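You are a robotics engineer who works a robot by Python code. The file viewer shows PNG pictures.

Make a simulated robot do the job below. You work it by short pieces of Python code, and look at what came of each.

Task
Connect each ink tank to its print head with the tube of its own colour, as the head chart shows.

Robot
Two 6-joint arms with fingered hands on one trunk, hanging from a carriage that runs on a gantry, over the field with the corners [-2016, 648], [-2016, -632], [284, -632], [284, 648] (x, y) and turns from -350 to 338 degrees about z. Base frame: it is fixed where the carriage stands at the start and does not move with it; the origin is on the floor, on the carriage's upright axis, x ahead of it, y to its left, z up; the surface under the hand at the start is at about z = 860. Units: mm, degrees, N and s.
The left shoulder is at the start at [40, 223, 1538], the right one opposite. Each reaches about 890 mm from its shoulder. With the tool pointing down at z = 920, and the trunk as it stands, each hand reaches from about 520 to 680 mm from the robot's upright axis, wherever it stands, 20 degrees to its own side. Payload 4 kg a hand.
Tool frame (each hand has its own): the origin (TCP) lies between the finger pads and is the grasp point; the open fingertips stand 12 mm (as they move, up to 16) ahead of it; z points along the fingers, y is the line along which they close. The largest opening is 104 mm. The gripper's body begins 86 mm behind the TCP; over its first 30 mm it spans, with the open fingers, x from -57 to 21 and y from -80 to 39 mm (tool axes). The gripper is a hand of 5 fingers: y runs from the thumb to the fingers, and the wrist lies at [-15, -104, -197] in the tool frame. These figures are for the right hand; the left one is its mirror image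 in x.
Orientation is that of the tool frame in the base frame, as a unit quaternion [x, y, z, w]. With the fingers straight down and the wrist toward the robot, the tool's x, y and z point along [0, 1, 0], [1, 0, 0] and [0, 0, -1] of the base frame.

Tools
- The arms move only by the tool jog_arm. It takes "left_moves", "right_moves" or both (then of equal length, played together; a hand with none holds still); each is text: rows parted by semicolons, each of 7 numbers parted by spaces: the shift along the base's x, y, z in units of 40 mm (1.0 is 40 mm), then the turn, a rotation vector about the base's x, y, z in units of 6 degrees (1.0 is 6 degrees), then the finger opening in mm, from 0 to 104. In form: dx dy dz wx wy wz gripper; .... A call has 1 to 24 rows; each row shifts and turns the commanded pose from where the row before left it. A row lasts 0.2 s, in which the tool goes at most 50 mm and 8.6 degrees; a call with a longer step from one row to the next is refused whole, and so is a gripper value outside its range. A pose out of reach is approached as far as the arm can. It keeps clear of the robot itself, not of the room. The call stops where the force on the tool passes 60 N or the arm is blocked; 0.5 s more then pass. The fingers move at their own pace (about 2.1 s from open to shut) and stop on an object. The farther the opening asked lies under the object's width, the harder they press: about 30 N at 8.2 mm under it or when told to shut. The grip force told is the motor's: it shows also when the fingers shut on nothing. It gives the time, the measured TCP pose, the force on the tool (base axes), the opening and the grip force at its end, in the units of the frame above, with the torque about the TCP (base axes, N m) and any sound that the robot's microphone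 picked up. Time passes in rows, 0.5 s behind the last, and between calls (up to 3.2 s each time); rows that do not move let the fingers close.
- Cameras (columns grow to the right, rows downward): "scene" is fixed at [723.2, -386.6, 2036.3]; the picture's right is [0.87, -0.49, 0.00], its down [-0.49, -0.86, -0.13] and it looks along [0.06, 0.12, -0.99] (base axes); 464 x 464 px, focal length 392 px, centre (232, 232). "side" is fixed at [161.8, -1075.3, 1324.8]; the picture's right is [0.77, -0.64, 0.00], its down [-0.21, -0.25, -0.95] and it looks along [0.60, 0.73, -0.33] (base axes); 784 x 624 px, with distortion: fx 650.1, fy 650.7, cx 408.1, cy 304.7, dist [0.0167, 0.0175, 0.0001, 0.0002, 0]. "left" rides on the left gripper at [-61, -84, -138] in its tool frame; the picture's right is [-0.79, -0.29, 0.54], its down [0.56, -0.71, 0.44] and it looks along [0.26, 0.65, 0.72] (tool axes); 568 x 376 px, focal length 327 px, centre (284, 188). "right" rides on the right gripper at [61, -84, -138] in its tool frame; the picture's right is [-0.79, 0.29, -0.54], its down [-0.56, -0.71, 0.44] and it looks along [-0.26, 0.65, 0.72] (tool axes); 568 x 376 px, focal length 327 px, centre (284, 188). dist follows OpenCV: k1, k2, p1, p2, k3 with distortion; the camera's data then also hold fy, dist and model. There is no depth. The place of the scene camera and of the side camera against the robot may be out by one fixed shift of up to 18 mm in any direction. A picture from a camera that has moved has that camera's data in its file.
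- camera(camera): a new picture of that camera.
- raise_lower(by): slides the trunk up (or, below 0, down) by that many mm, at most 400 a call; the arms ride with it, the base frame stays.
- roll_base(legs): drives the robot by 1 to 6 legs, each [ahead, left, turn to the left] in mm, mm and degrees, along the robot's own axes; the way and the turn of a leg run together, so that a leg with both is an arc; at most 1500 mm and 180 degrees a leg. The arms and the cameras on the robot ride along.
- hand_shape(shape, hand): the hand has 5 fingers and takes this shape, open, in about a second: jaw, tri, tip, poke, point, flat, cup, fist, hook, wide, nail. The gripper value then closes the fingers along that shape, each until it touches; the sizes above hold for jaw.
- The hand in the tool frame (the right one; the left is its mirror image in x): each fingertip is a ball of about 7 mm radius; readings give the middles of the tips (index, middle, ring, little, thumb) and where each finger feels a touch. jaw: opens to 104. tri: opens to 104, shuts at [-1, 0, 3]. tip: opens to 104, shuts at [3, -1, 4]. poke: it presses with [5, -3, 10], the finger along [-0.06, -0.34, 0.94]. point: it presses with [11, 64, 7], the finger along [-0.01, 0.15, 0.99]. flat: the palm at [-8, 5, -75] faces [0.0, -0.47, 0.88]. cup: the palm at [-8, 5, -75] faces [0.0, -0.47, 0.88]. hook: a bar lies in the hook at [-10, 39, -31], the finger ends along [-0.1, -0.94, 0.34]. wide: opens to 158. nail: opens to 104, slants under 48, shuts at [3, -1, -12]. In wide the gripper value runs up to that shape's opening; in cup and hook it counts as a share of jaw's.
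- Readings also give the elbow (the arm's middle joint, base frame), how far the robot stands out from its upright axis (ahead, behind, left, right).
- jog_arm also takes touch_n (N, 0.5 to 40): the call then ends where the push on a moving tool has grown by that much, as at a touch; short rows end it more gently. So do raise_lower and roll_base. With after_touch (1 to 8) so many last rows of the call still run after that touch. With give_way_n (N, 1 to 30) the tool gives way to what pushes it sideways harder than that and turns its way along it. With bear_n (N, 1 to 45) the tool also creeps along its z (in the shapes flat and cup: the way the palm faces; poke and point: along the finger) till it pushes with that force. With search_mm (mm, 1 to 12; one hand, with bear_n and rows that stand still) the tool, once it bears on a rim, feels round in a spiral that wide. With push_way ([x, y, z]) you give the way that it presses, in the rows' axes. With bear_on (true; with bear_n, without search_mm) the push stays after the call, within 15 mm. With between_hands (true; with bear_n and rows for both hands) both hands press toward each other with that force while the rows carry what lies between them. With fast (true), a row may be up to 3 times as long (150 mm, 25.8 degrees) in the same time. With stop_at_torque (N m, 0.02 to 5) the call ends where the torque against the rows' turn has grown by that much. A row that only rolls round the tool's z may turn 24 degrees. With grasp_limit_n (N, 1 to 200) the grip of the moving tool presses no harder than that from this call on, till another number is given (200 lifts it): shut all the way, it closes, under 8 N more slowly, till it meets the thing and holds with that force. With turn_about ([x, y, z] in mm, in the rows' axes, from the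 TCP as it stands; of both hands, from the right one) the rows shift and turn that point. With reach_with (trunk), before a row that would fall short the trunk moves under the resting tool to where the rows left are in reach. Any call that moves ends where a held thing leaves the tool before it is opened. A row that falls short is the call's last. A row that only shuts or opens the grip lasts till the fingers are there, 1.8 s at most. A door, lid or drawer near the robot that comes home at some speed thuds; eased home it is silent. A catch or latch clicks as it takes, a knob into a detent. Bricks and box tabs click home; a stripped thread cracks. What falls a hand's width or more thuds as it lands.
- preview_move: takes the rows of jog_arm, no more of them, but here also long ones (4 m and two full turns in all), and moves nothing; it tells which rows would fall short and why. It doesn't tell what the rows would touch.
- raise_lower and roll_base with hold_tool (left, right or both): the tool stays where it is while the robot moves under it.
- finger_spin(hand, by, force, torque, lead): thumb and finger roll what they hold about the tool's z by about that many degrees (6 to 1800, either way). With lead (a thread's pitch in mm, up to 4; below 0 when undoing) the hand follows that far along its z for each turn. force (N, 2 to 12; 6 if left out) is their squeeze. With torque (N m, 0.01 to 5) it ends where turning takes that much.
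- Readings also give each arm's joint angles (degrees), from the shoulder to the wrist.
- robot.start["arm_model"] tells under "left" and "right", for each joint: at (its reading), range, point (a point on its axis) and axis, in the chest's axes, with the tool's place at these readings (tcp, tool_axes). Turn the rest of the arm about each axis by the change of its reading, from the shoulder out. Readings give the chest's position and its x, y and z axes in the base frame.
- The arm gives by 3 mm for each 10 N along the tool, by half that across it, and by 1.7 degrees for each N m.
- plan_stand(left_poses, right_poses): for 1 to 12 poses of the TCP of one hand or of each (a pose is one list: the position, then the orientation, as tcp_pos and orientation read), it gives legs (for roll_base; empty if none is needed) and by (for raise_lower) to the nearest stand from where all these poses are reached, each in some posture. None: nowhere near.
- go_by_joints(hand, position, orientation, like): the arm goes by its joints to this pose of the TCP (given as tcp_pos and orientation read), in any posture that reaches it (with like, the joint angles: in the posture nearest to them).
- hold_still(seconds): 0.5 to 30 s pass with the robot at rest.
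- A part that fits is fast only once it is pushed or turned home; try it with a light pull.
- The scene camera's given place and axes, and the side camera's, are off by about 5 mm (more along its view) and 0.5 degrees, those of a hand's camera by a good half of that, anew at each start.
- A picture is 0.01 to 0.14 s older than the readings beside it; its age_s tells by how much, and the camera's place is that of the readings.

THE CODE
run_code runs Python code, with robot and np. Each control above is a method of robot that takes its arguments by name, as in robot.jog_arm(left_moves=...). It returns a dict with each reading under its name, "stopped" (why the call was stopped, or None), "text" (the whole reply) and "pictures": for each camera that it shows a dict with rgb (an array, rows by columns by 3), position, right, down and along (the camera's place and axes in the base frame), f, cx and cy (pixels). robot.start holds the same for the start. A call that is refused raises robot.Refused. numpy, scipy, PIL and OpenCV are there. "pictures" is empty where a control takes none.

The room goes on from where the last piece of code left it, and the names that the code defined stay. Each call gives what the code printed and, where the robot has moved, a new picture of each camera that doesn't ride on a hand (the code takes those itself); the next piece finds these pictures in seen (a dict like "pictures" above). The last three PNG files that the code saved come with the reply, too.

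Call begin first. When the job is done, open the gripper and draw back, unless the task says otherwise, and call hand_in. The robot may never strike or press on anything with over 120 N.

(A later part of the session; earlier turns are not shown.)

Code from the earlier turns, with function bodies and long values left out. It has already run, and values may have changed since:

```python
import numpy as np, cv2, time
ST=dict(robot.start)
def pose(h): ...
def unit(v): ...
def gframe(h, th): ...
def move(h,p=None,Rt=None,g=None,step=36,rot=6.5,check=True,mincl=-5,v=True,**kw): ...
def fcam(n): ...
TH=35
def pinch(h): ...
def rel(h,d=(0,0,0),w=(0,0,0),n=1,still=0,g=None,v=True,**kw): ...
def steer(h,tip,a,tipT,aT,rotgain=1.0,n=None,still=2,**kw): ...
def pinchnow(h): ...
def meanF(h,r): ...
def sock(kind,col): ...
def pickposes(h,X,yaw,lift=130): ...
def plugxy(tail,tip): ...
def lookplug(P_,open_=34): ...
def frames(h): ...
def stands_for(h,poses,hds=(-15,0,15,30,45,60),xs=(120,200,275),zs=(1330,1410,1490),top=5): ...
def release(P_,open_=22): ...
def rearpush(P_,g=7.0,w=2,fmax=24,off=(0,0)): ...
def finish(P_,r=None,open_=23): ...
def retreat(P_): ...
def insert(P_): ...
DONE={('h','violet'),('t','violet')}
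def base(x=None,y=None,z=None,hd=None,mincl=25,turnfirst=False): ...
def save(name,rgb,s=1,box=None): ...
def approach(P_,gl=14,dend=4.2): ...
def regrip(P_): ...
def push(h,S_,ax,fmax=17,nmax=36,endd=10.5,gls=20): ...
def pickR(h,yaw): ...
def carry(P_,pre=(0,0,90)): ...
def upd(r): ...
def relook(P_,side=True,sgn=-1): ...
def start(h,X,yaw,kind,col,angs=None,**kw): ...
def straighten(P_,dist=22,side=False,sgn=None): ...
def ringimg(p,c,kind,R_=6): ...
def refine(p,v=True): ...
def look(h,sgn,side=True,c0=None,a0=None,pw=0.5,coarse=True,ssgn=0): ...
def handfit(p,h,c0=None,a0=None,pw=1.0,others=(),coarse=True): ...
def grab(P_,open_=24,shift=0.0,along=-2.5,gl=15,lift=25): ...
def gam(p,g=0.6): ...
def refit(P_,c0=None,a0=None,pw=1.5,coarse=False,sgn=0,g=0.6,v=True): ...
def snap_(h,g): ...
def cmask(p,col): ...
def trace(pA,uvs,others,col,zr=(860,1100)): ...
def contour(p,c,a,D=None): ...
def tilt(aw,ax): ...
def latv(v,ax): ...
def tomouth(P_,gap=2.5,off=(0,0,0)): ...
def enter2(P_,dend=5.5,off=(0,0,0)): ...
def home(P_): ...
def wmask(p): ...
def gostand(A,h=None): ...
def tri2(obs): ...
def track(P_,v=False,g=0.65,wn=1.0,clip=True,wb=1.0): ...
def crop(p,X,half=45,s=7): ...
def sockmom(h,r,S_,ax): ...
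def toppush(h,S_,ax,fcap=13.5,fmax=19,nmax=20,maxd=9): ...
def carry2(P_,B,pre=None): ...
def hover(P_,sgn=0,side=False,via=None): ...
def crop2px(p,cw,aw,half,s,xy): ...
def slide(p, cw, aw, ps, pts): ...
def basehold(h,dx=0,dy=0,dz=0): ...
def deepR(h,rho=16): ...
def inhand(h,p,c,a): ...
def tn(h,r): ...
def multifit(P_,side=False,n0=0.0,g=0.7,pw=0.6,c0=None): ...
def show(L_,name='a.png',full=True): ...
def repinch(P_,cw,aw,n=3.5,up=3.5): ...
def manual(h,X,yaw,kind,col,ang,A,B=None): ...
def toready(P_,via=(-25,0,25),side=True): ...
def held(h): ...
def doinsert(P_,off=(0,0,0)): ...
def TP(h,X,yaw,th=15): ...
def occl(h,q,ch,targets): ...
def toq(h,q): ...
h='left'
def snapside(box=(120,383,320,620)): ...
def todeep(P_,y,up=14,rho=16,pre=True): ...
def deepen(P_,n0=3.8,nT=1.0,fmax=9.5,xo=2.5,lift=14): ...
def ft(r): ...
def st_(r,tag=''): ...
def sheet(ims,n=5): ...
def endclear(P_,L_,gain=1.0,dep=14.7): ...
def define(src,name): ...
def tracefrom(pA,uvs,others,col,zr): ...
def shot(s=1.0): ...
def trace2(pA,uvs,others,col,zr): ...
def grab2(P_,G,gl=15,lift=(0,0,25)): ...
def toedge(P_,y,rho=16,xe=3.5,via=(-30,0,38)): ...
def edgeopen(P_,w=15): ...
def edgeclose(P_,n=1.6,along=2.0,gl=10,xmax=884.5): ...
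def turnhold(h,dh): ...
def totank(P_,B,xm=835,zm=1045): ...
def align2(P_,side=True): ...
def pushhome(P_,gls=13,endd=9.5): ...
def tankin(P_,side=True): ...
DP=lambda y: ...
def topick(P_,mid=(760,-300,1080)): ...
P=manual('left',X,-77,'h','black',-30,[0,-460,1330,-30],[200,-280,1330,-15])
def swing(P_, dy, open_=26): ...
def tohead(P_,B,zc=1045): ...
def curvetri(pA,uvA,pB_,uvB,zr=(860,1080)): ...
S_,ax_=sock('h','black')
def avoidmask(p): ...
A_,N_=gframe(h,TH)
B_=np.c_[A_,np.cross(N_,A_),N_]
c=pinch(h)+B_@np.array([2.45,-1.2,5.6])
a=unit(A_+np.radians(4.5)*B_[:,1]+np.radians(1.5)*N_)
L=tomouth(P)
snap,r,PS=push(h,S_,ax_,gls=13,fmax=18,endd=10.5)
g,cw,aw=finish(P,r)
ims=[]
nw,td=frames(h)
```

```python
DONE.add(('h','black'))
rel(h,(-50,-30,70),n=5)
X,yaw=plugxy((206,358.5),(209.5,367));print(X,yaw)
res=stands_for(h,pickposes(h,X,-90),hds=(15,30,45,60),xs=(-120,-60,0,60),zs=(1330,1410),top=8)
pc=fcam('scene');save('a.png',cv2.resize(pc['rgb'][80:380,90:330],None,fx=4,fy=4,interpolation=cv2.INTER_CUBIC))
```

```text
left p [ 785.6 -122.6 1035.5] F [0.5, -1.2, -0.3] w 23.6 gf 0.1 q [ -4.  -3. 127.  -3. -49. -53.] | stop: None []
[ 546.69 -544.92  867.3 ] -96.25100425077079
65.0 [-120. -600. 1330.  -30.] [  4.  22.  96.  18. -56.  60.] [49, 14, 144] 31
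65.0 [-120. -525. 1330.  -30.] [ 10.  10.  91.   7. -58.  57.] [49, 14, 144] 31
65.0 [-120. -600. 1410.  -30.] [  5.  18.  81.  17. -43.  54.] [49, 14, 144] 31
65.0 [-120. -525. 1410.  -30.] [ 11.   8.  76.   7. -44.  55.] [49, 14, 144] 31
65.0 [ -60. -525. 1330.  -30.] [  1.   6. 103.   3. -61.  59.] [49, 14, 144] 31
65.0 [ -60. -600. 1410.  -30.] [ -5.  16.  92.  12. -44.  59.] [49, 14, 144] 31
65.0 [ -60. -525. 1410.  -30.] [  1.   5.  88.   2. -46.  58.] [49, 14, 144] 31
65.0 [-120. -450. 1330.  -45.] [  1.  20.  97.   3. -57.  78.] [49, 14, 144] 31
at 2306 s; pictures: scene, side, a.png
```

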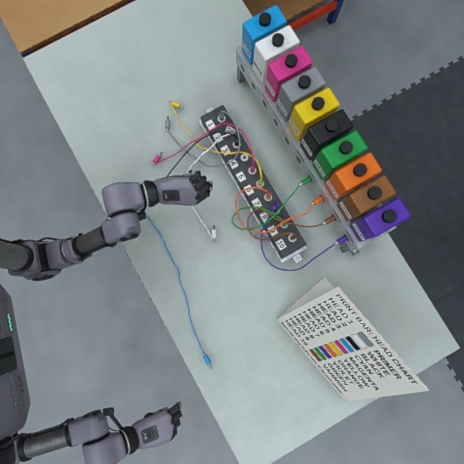

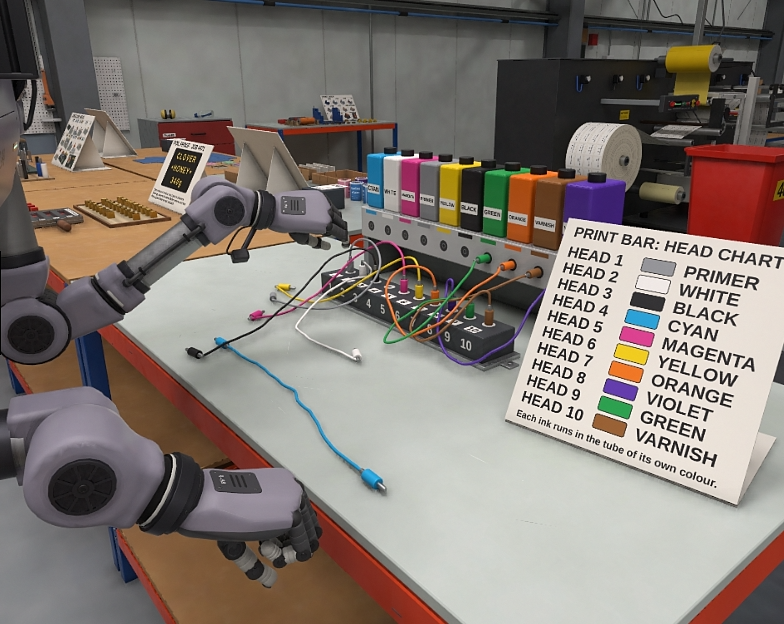

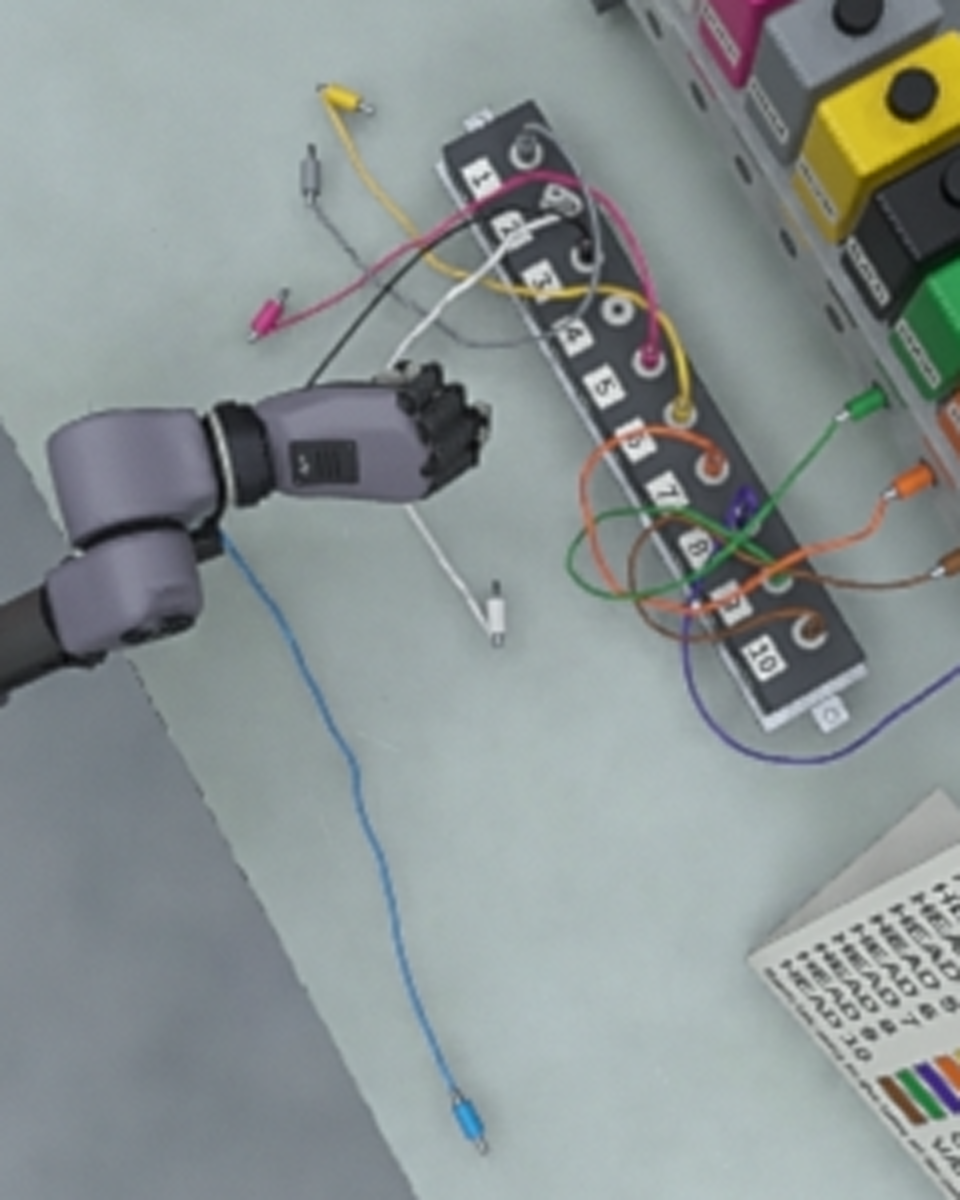

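```python
P=manual('left',X,-93,'h','cyan',-30,[-60,-505,1330,-31],[200,-320,1330,-15])
base(x=60);base(hd=-31);base(x=-60,y=-505)
lookplug(P)
```

```text
pick 65.0 [  3.   6. 102.   4. -61.  56.] ins 63.1 [ 12.  13.  86.   9. -27. -52.] {'table': (58, 18), 'bar': (17, 19), 'rack': (106, 17), 'tanks': (122, 16), 'cam': (854, 0), 'bench2': (578, 11), 'chart': (366, 15)}
stand [  59.2 -277.  1331.2  -15. ]
stand [  54.3 -278.5 1331.2  -31. ]
stand [ -58.2 -500.7 1332.1  -30.9]
left p [ 549.4 -504.4  996.1] F [0.7, 0.5, 0.0] w 31.0 gf 0.1 q [  5.  16. 120.  12. -81.  63.] | stop: None []
plug [ 546.76 -550.57  867.3 ] -91.7 0.59
at 2318 s; pictures: scene, side, a.png
```

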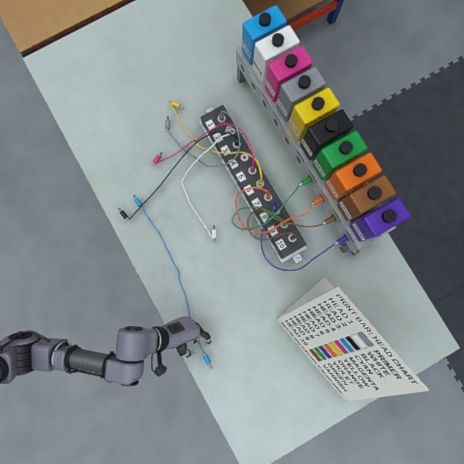

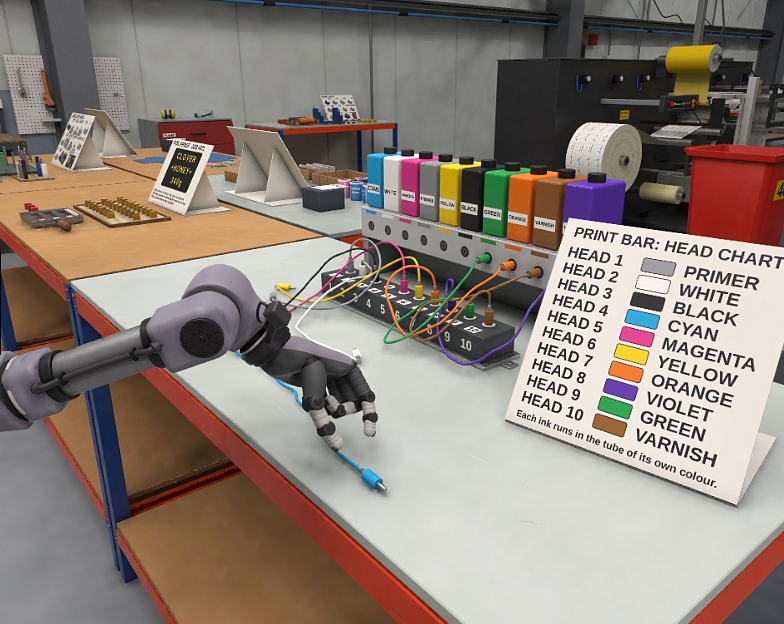

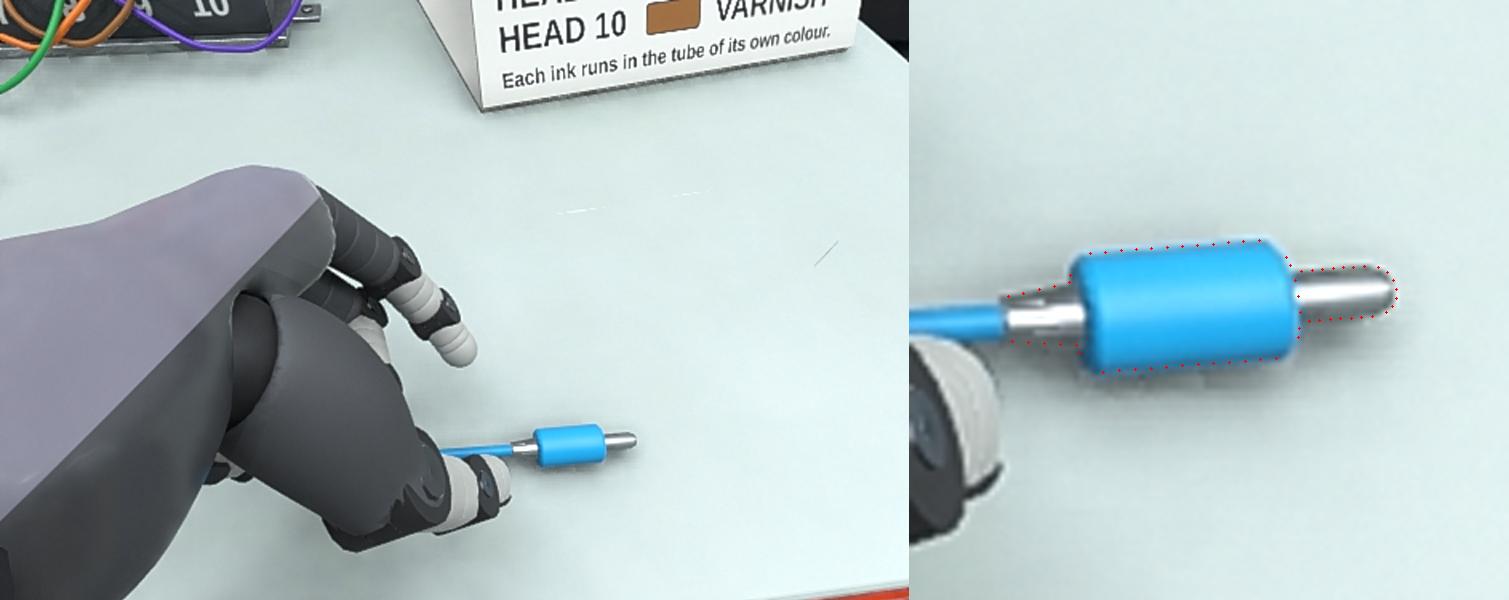

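```python
ok=grab(P);print(ok,tn(h,ST))
if held(h):
    move(h,*TP(h,[625,-600,915],-85,35),step=14,rot=5,v=False)
    base(x=10,y=-455)
    move(h,*TP(h,[710,-460,935],-80,35),step=14,rot=5,v=False)
    base(x=110)
    toedge(P,-377,xe=2.5);edgeopen(P)
```

```text
touch at [1.15 0.35 0.71] [0.26 0.56 2.42] [[-3.2, 19.0, 12.2], None, None, None, None]
left p [ 547.9 -544.1  869.8] F [-0.66, -0.58, 3.07] w 10.6 gf 15.0 q [  3.   4. 101.   2. -60.  57.] | stop: None ['left_touch: [[-3.7, 4.7, 3.9], -, -, -, [0.9, -9.3, 4.2]]']
left p [ 548.2 -543.7  893.5] F [-0.07, 0.28, -0.15] w 10.6 gf 7.3 q [  4.   5. 105.   2. -65.  58.] | stop: None ['left_touch: [[-4.5, 4.2, 4.7], -, -, -, [0.1, -9.3, 4.4]]']
[-6.2, 9.3, 4.3] [0.2, -15.7, 1.9] []
handfit c(a,b,n)=[1.82 0.1  3.68] ang(b,n)=[2.13 0.57] tip=[29.5   1.13  3.96] s=0.315
True [1.1, 2.4]
stand [  10.7 -456.8 1331.4  -31. ]
stand [ 111.3 -455.8 1331.7  -30.9]
left p [ 849.3 -370.   963.4] F [-0.7, -0.5, 0.0] w 11.7 gf 6.6 q [  5.  31.  96.  14. -42.  64.] | stop: None ['left_touch: [[-4.1, 5.2, 4.5], -, -, -, [-1.9, -8.6, 4.4]]']
contact [ 880.61 -374.69  926.21] n 3.7 [0.08 0.52 1.27] [1.9, 2.5] 10.4
plug [ 882.06 -377.22  922.65] -80.3 0.34 pinch [ 880.29 -375.02  925.67]
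at 2350 s; pictures: scene, side, c.png, a.png
```

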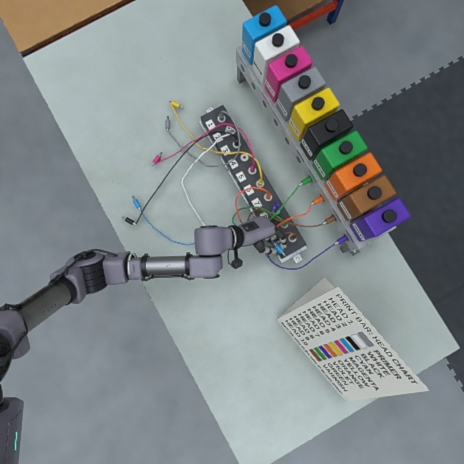

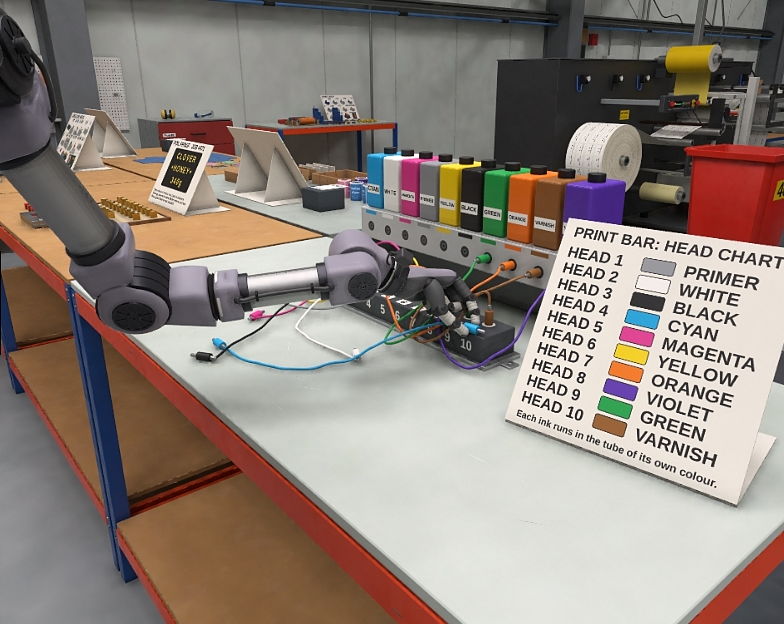

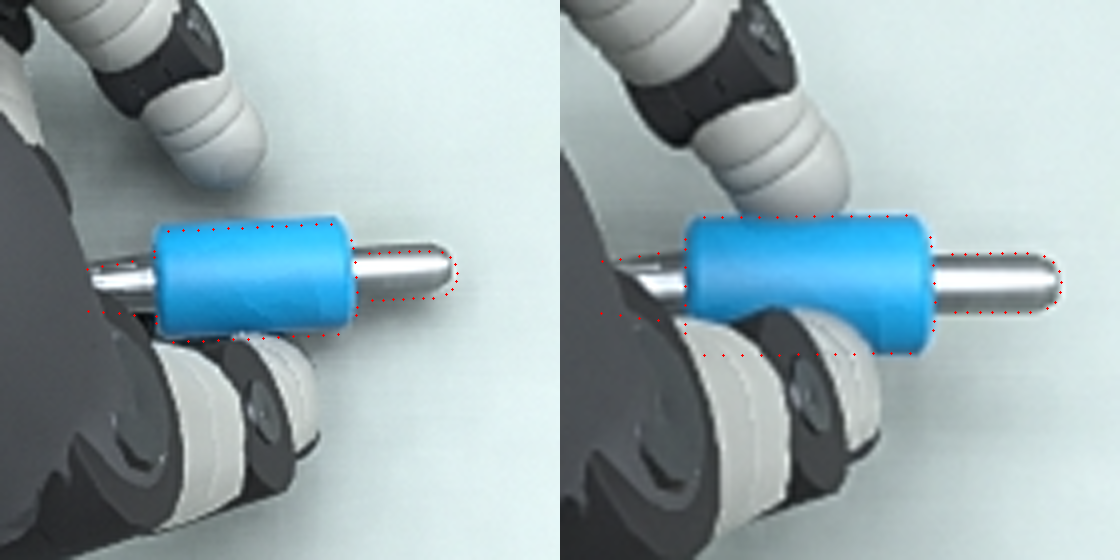

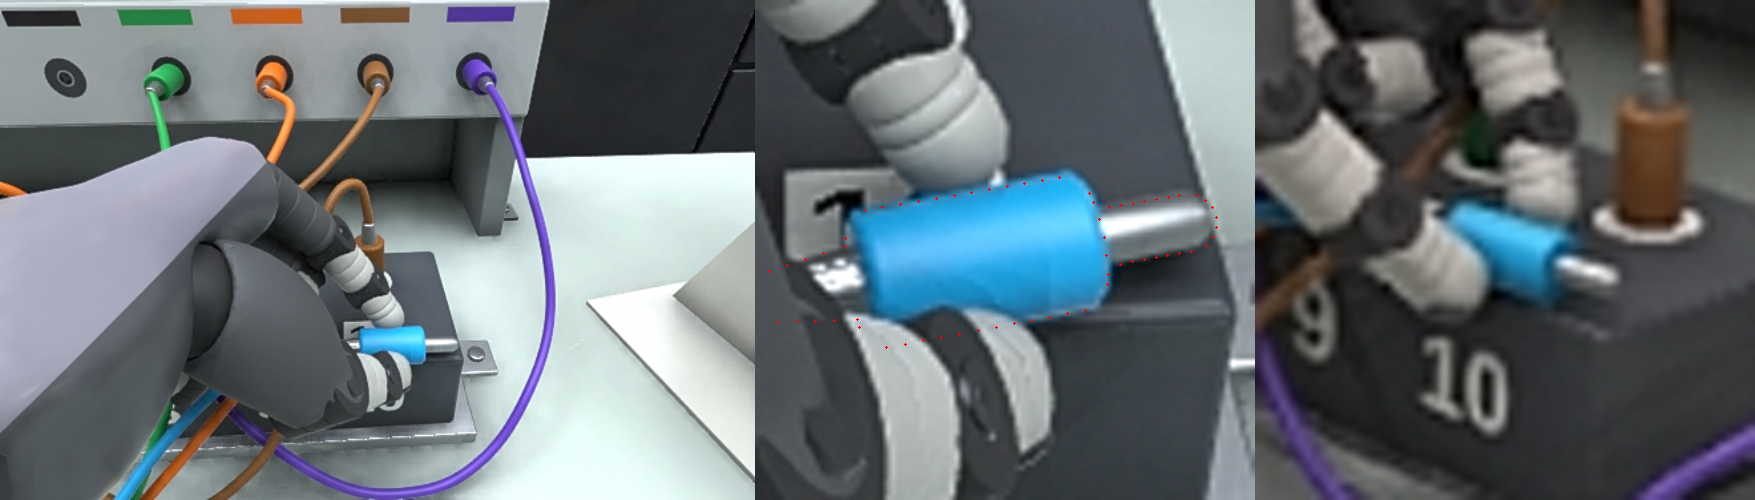

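```python
ok=edgeclose(P,along=2.0,xmax=883)
if ok: L=tohead(P,[200,-320,1330,-15])
```

```text
at [0.   0.2  0.14] [ 0.52 -0.17  0.52]
left p [ 859.6 -370.6  956.6] F [-0.2, -0.2, 0.02] w 12.3 gf 9.5 q [  7.  30.  93.  15. -42.  61.] | stop: None ['left_touch: [[-5.4, 7.1, 4.6], -, -, -, [-0.7, -6.5, 2.4]]']
[0.8, 0.5] [ -0.7 -12.8   0.2  -3.2  10.8   1.3]
stand [ 109.1 -324.7 1331.3  -31.1]
None stand [ 111.  -323.7 1331.3  -15.2] [ 794.8 -240.6 1016.2]
None
stand [ 199.  -320.  1331.3  -14.9] [ 795.  -240.7 1015.9]
left p [ 823.  -123.9 1045.6] F [-1.1, 0.0, -0.3] w 12.2 gf 10.4 q [  1.  11. 122.   1. -51. -47.] | stop: None ['left_touch: [[-4.9, 6.7, 4.1], -, -, -, [0.8, -5.9, 3.5]]']
left p [ 822.8 -123.8 1045.5] F [0.19, -0.15, 0.09] w 12.1 gf 9.2 q [  1.  11. 122.   1. -51. -46.] | stop: None ['left_touch: [[-5.3, 7.0, 3.8], -, -, -, [1.1, -6.4, 2.2]]']
alts(n,tilt,s) [(np.float64(3.1), np.float64(-19.0), np.float64(0.469)), (np.float64(2.8), np.float64(-18.2), np.float64(0.468)), (np.float64(2.8), np.float64(-18.2), np.float64(0.468)), (np.float64(1.9), np.float64(-0.3), np.float64(0.431))]
inhand [ 2.02 -3.25  3.07] [  9.59 -17.79]
[0.2, 1.4] [-0.35 -0.01 -0.94]
at 2373 s; pictures: scene, side, b.png, a.png
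```

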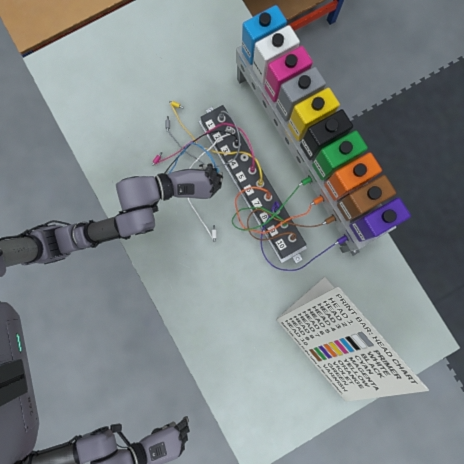

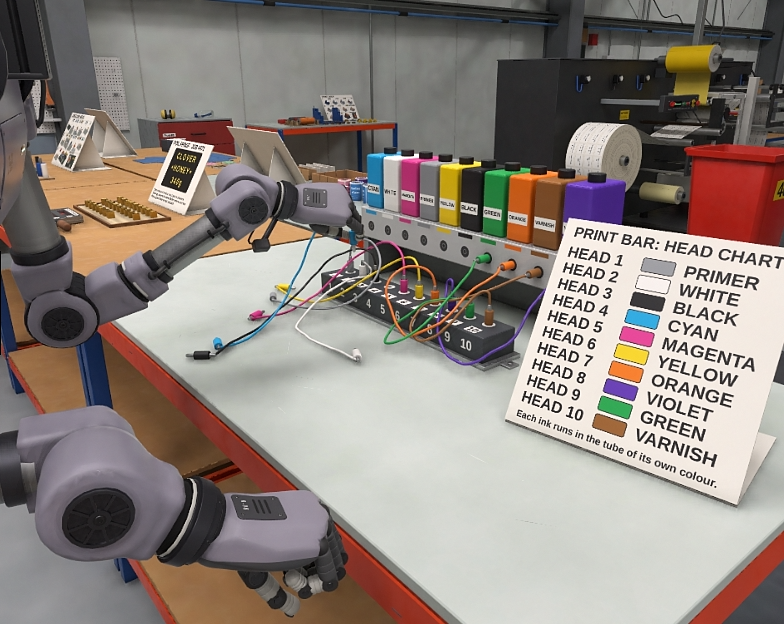

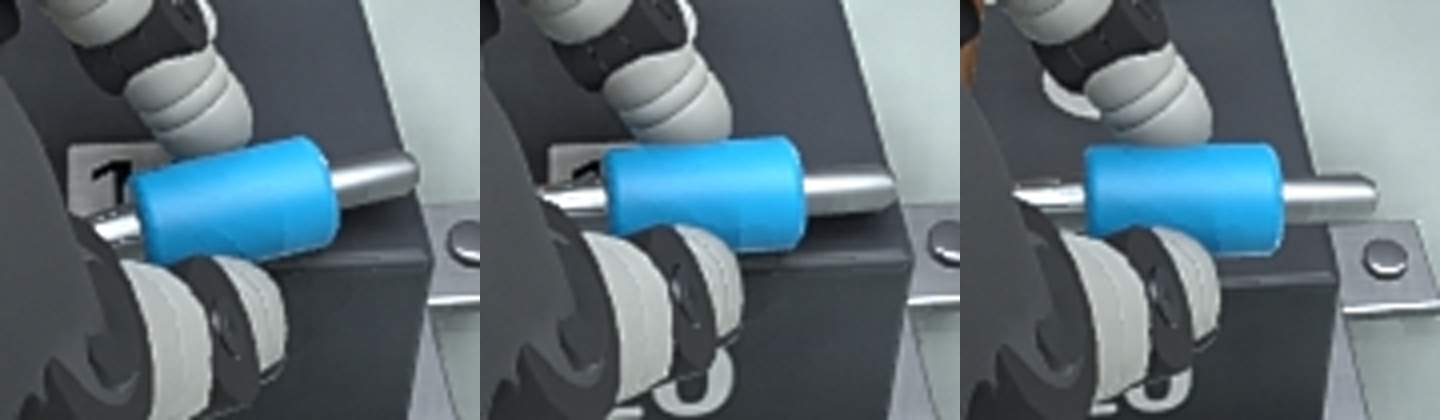

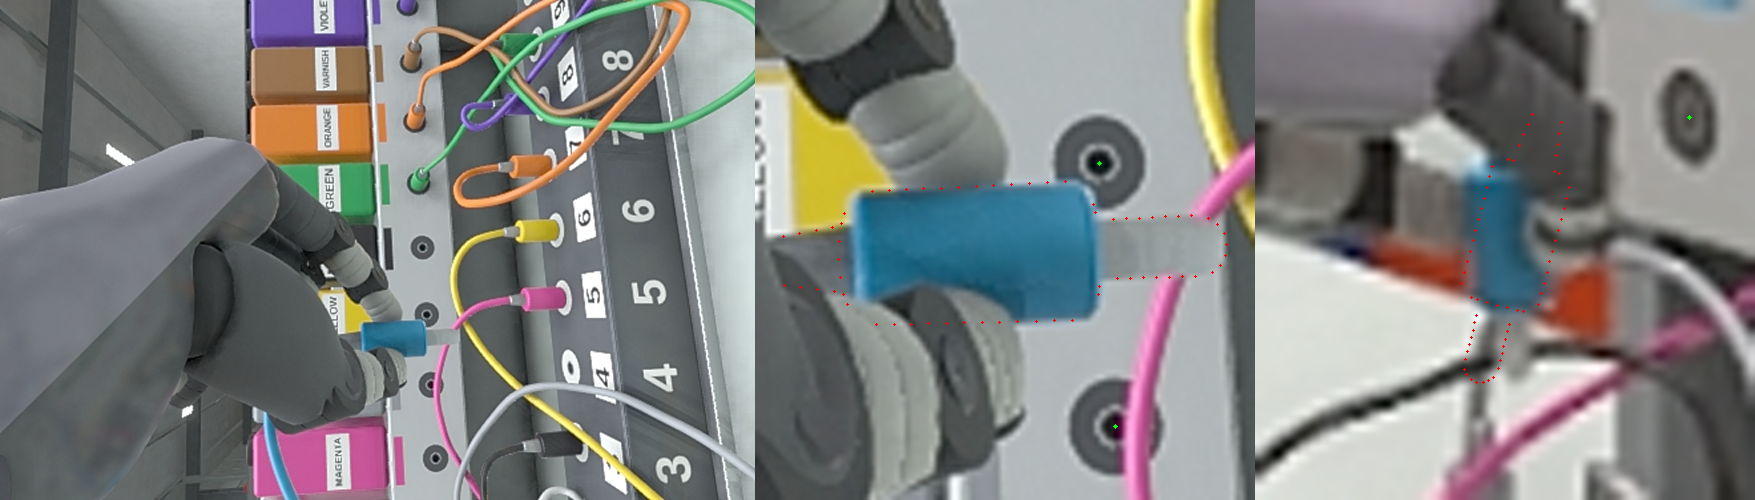

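```python
S_,ax_=sock('h','cyan');ims=[]
A_,N_=gframe(h,TH);nw=pose(h)[1]@N_
P0,p=pinchnow(h);rel(h,np.array([872,-128,975])-P0,n=8,still=2,v=False)
L=multifit(P,side=True,n0=2);print(L['tip']-S_,L['aw']);show(L)
```

```text
alts(n,tilt,s) [(np.float64(0.7), np.float64(-2.4), np.float64(0.519)), (np.float64(0.7), np.float64(-2.4), np.float64(0.519)), (np.float64(0.7), np.float64(-2.4), np.float64(0.519)), (np.float64(0.6), np.float64(-2.4), np.float64(0.519))]
inhand [ 1.84 -1.14  0.66] [ 0.6  -2.38]
[-59.46 -34.41  30.33] [-0.04 -0.01 -1.  ]
at 2375 s; pictures: scene, side, a.png
```

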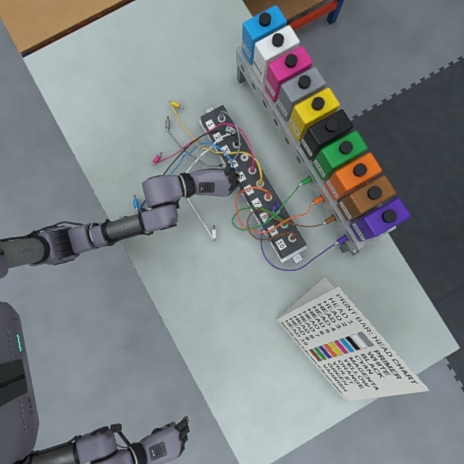

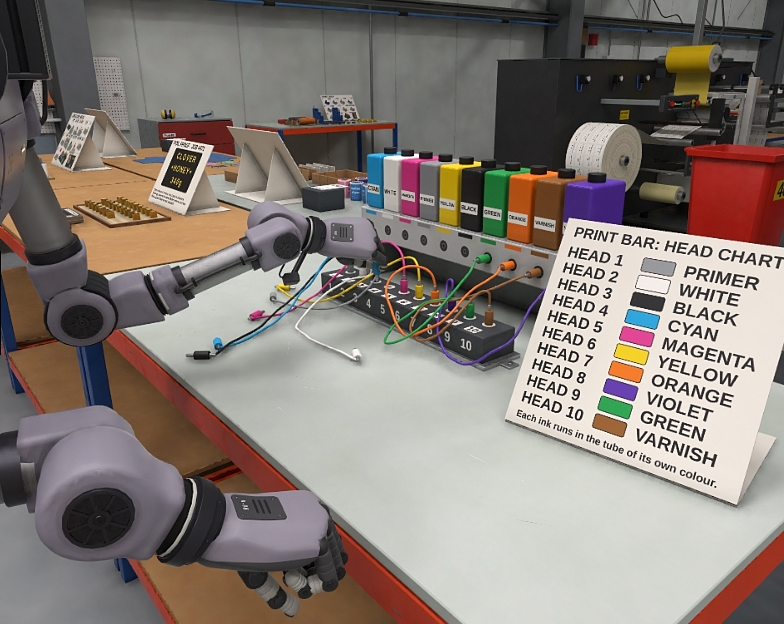

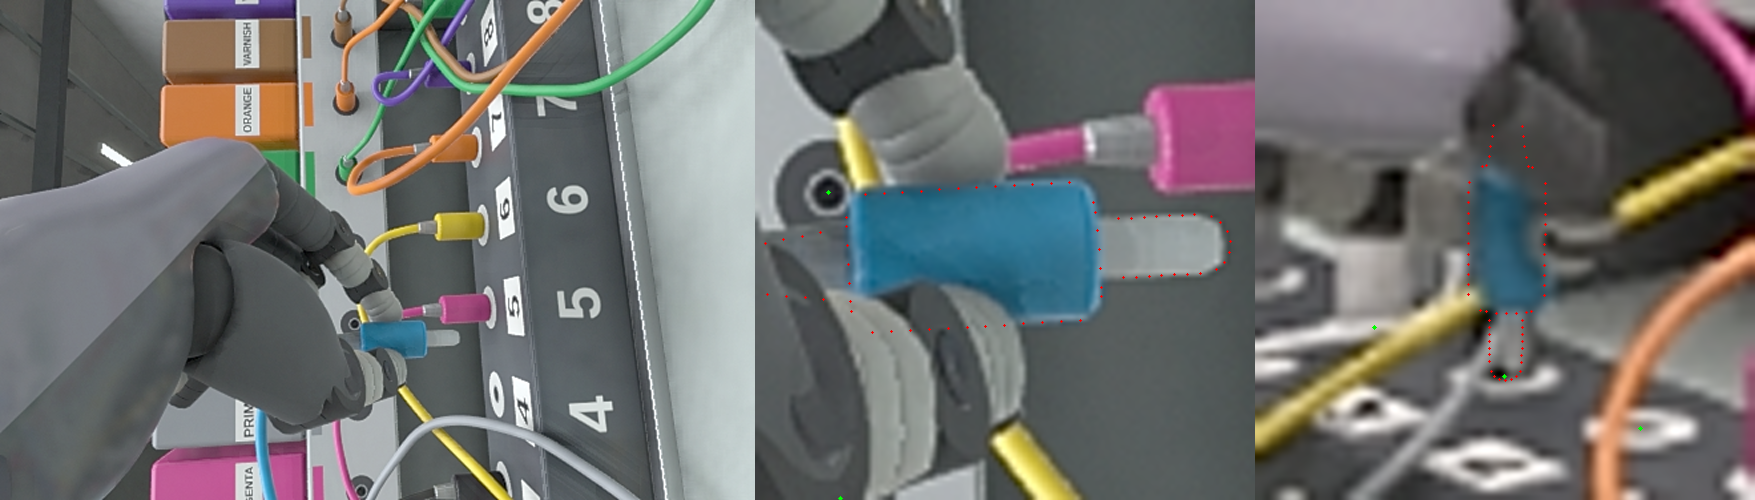

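```python
ims=[]
steer(h,L['tip'],L['aw'],S_+[-28,-16,13],ax_,rotgain=0.3,v=False);shot()
L=track(P,True)
steer(h,L['tip'],L['aw'],S_+[0,0,11],ax_,rotgain=0.0,v=False);shot()
L=multifit(P,side=True,n0=1.3);print(L['tip']-S_,L['aw'],tn(h,ST),meanF(h,ST));show(L)
```

```text
track dx [-0.08 -0.95  0.09  1.78  1.7 ] s 0.39 tip-S [-28.13 -15.23  13.5 ] [-0.02  0.03 -1.  ]
alts(n,tilt,s) [(np.float64(-0.3), np.float64(0.6), np.float64(0.402)), (np.float64(-0.2), np.float64(0.4), np.float64(0.401)), (np.float64(-0.3), np.float64(0.4), np.float64(0.401)), (np.float64(2.3), np.float64(-7.1), np.float64(0.388))]
inhand [ 1.43 -1.45 -0.25] [1.46 0.56]
[-2.01 -1.46 11.92] [ 0.01  0.03 -1.  ] [0.5, 0.1] [ 0.28 -0.11 -0.24]
at 2378 s; pictures: scene, side, a.png
```

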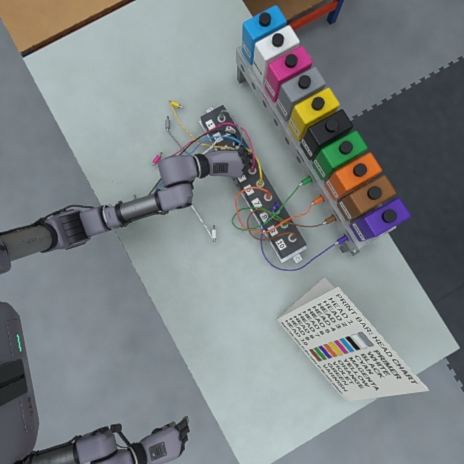

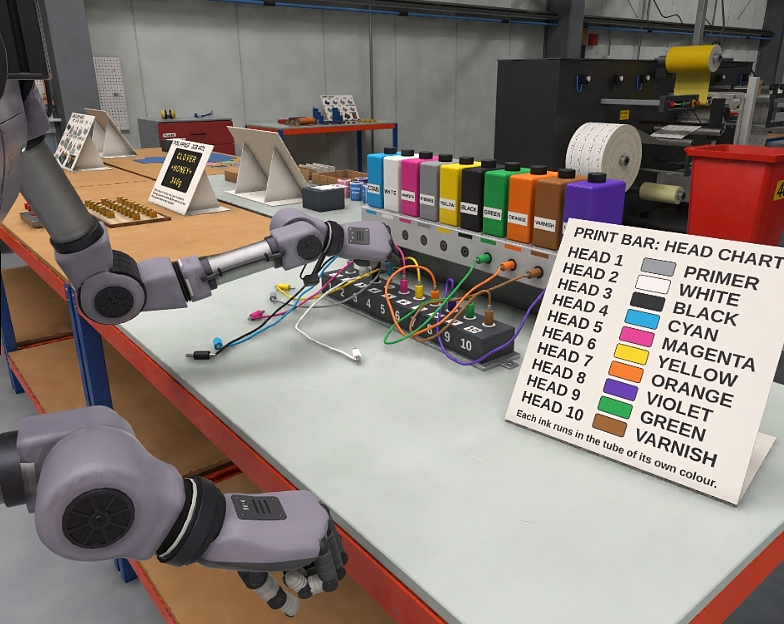

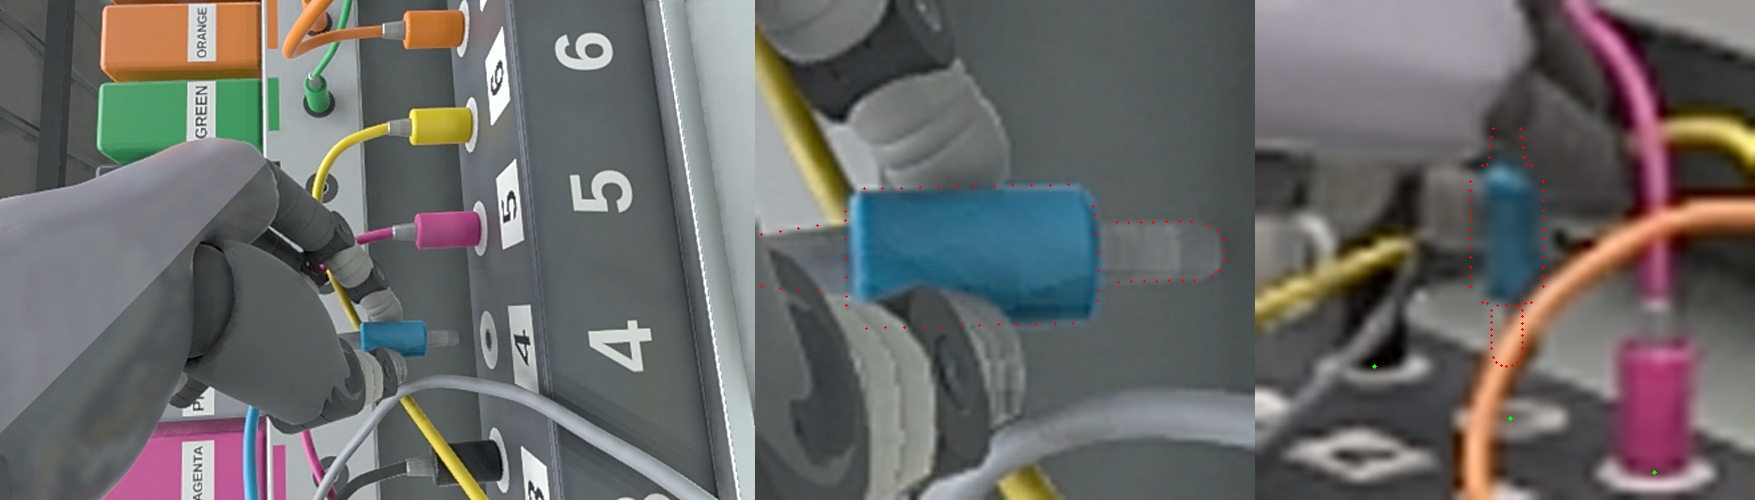

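```python
def setin(P_,c,ang):
    h=P_['h'];A_,N_=gframe(h,TH);B_=np.c_[A_,np.cross(N_,A_),N_]
    c=pinch(h)+B_@np.array(c,float);a=unit(A_+np.radians(ang[0])*B_[:,1]+np.radians(ang[1])*N_);P_['c'],P_['a']=c,a;P_['ref']=(c,a)
setin(P,[1.6,-1.6,1.2],[1.5,-0.3])
L=tomouth(P);print(inhand(h,L['p'],L['c'],L['a']))
ok=enter2(P,dend=7.0);print(ft(ST),tn(h,ST));show(P['L'])
if ok:
    snap,r,PS=push(h,S_,ax_,gls=13,fmax=18,endd=10.0);print(snap,ft(r))
    save('c.png',sheet([cv2.resize(gam(p,.6)['rgb'][215:300,250:350],None,fx=3,fy=3,interpolation=cv2.INTER_CUBIC) for p in PS[::max(1,len(PS)//4)][:4]+[PS[-1]]]))
```

```text
mouth: ball off [-0.18  0.48  0.  ] gap 2.5 axis [ 0.    0.02 -1.  ] tilt 1.2 s 0.21
(array([ 1.78, -2.11,  1.21]), array([ 1.16, -0.18]))
[-2.0 -0.0 l[ 0.3 -0.3] t2] [0.0 0.1 l[0.1 0.2] t2] [2.2 -0.0 l[ 0.  -0.1] t2] [2.5 -0.2 l[-0.1  0.1] t1] [5.1 1.2 l[-0.7 -0. ] t1] [5.0 2.0 l[-0.3 -0.1] t1] [4.5 3.3 l[-0.1 -0.5] t1] [6.6 2.5 l[-0.1 -0.8] t1] [6.0 3.9 l[-0.1 -1. ] t1] [6.2 4.7 l[-0.5 -1.3] t1] entered ball [ 2.13  0.76 -3.1 ] axis [ 0.01  0.   -1.  ] [-0.52 -1.31  4.66]
[ -1.6 -12.3  -1.   -4.1   9.7   0.8] [-0.3, 0.8]
19 steps [16.8 12.0N e(3.9,-3.0) F(-6.7,-1.8) u(0.04,0.02) w7.9 g21 s6.8] [14.8 13.4N e(4.0,-3.0) F(-7.2,-2.0) u(0.06,-0.02) w8.0 g20 s6.8] [12.6 9.3N e(5.7,-3.8) F(-9.1,-0.4) u(-0.02,0.02) w7.4 g21 s6.1 ['heard: snap']]
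True [ -0.3 -14.2   0.1  -6.8   6.5   2.2]
at 2413 s; pictures: scene, side, b.png, a.png, c.png
```

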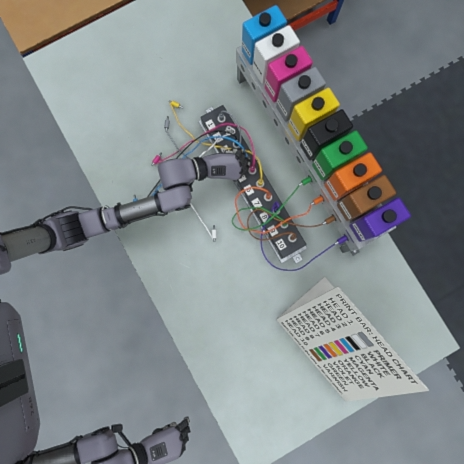

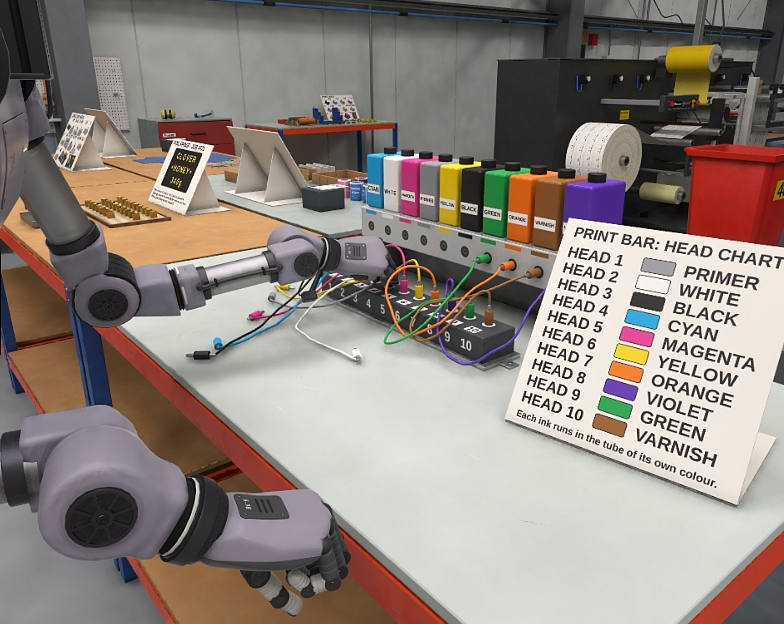

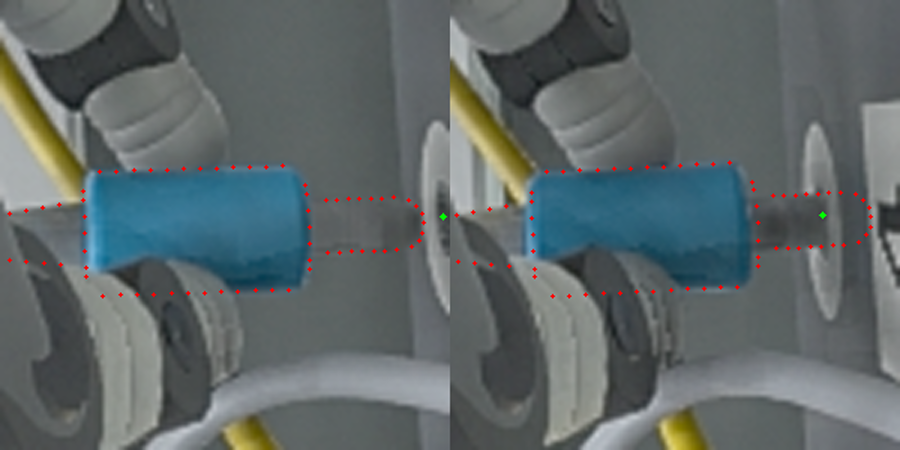

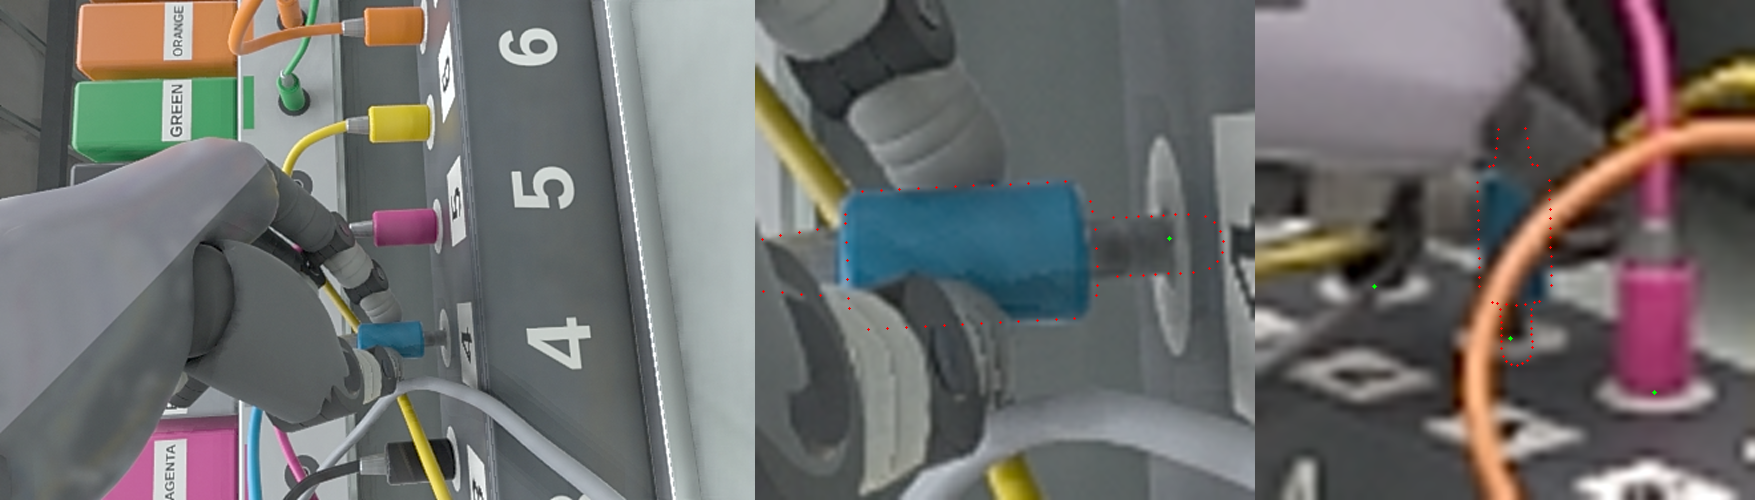

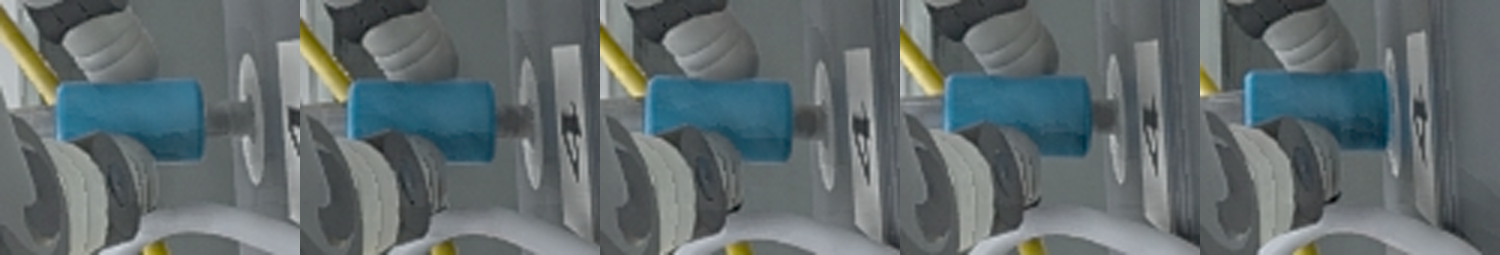

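```python
F=meanF(h,r);r=rel(h,latv(F,ax_)*0.22,still=3,v=False);print(meanF(h,r))
g,cw,aw=finish(P,r);print(g);ims=[]
nw,td=frames(h);rel(h,-nw*30+[0,0,8],n=4,still=1);shot()
rel(h,-nw*25+[-30,-15,20],n=4,still=2);shot()
if g<1.2: DONE.add(('h','cyan'))
rel(h,(-40,-30,90),n=5)
save('a.png',np.hstack([cv2.resize(P['imF'],(376,376))]+ims),1.2)
```

```text
[ 2.39 -5.38  8.66]
pressed [ 0.98 -5.12 13.39] []
unloaded [ 2.53 -2.33  4.74]
gap,tilt,off [-0.69  0.37 -0.33 -0.21 -1.16] s 0.48
-0.6927925818378121
left p [ 891.3 -112.6  942.5] F [0.0, 0.5, 0.1] w 20.2 gf 0.1 q [  6.  11.  95.   3. -29. -49.] | stop: None []
left p [ 839.4 -139.8  961.4] F [-0.02, -0.11, 0.04] w 20.2 gf 0.1 q [ -1.   6. 108.  -2. -34. -50.] | stop: None []
left p [ 799.7 -167.7 1052.3] F [-0.5, 0.2, 0.0] w 20.2 gf 0.0 q [  1.  -4. 125.  -5. -54. -57.] | stop: None []
at 2427 s; pictures: scene, side, a.png
```

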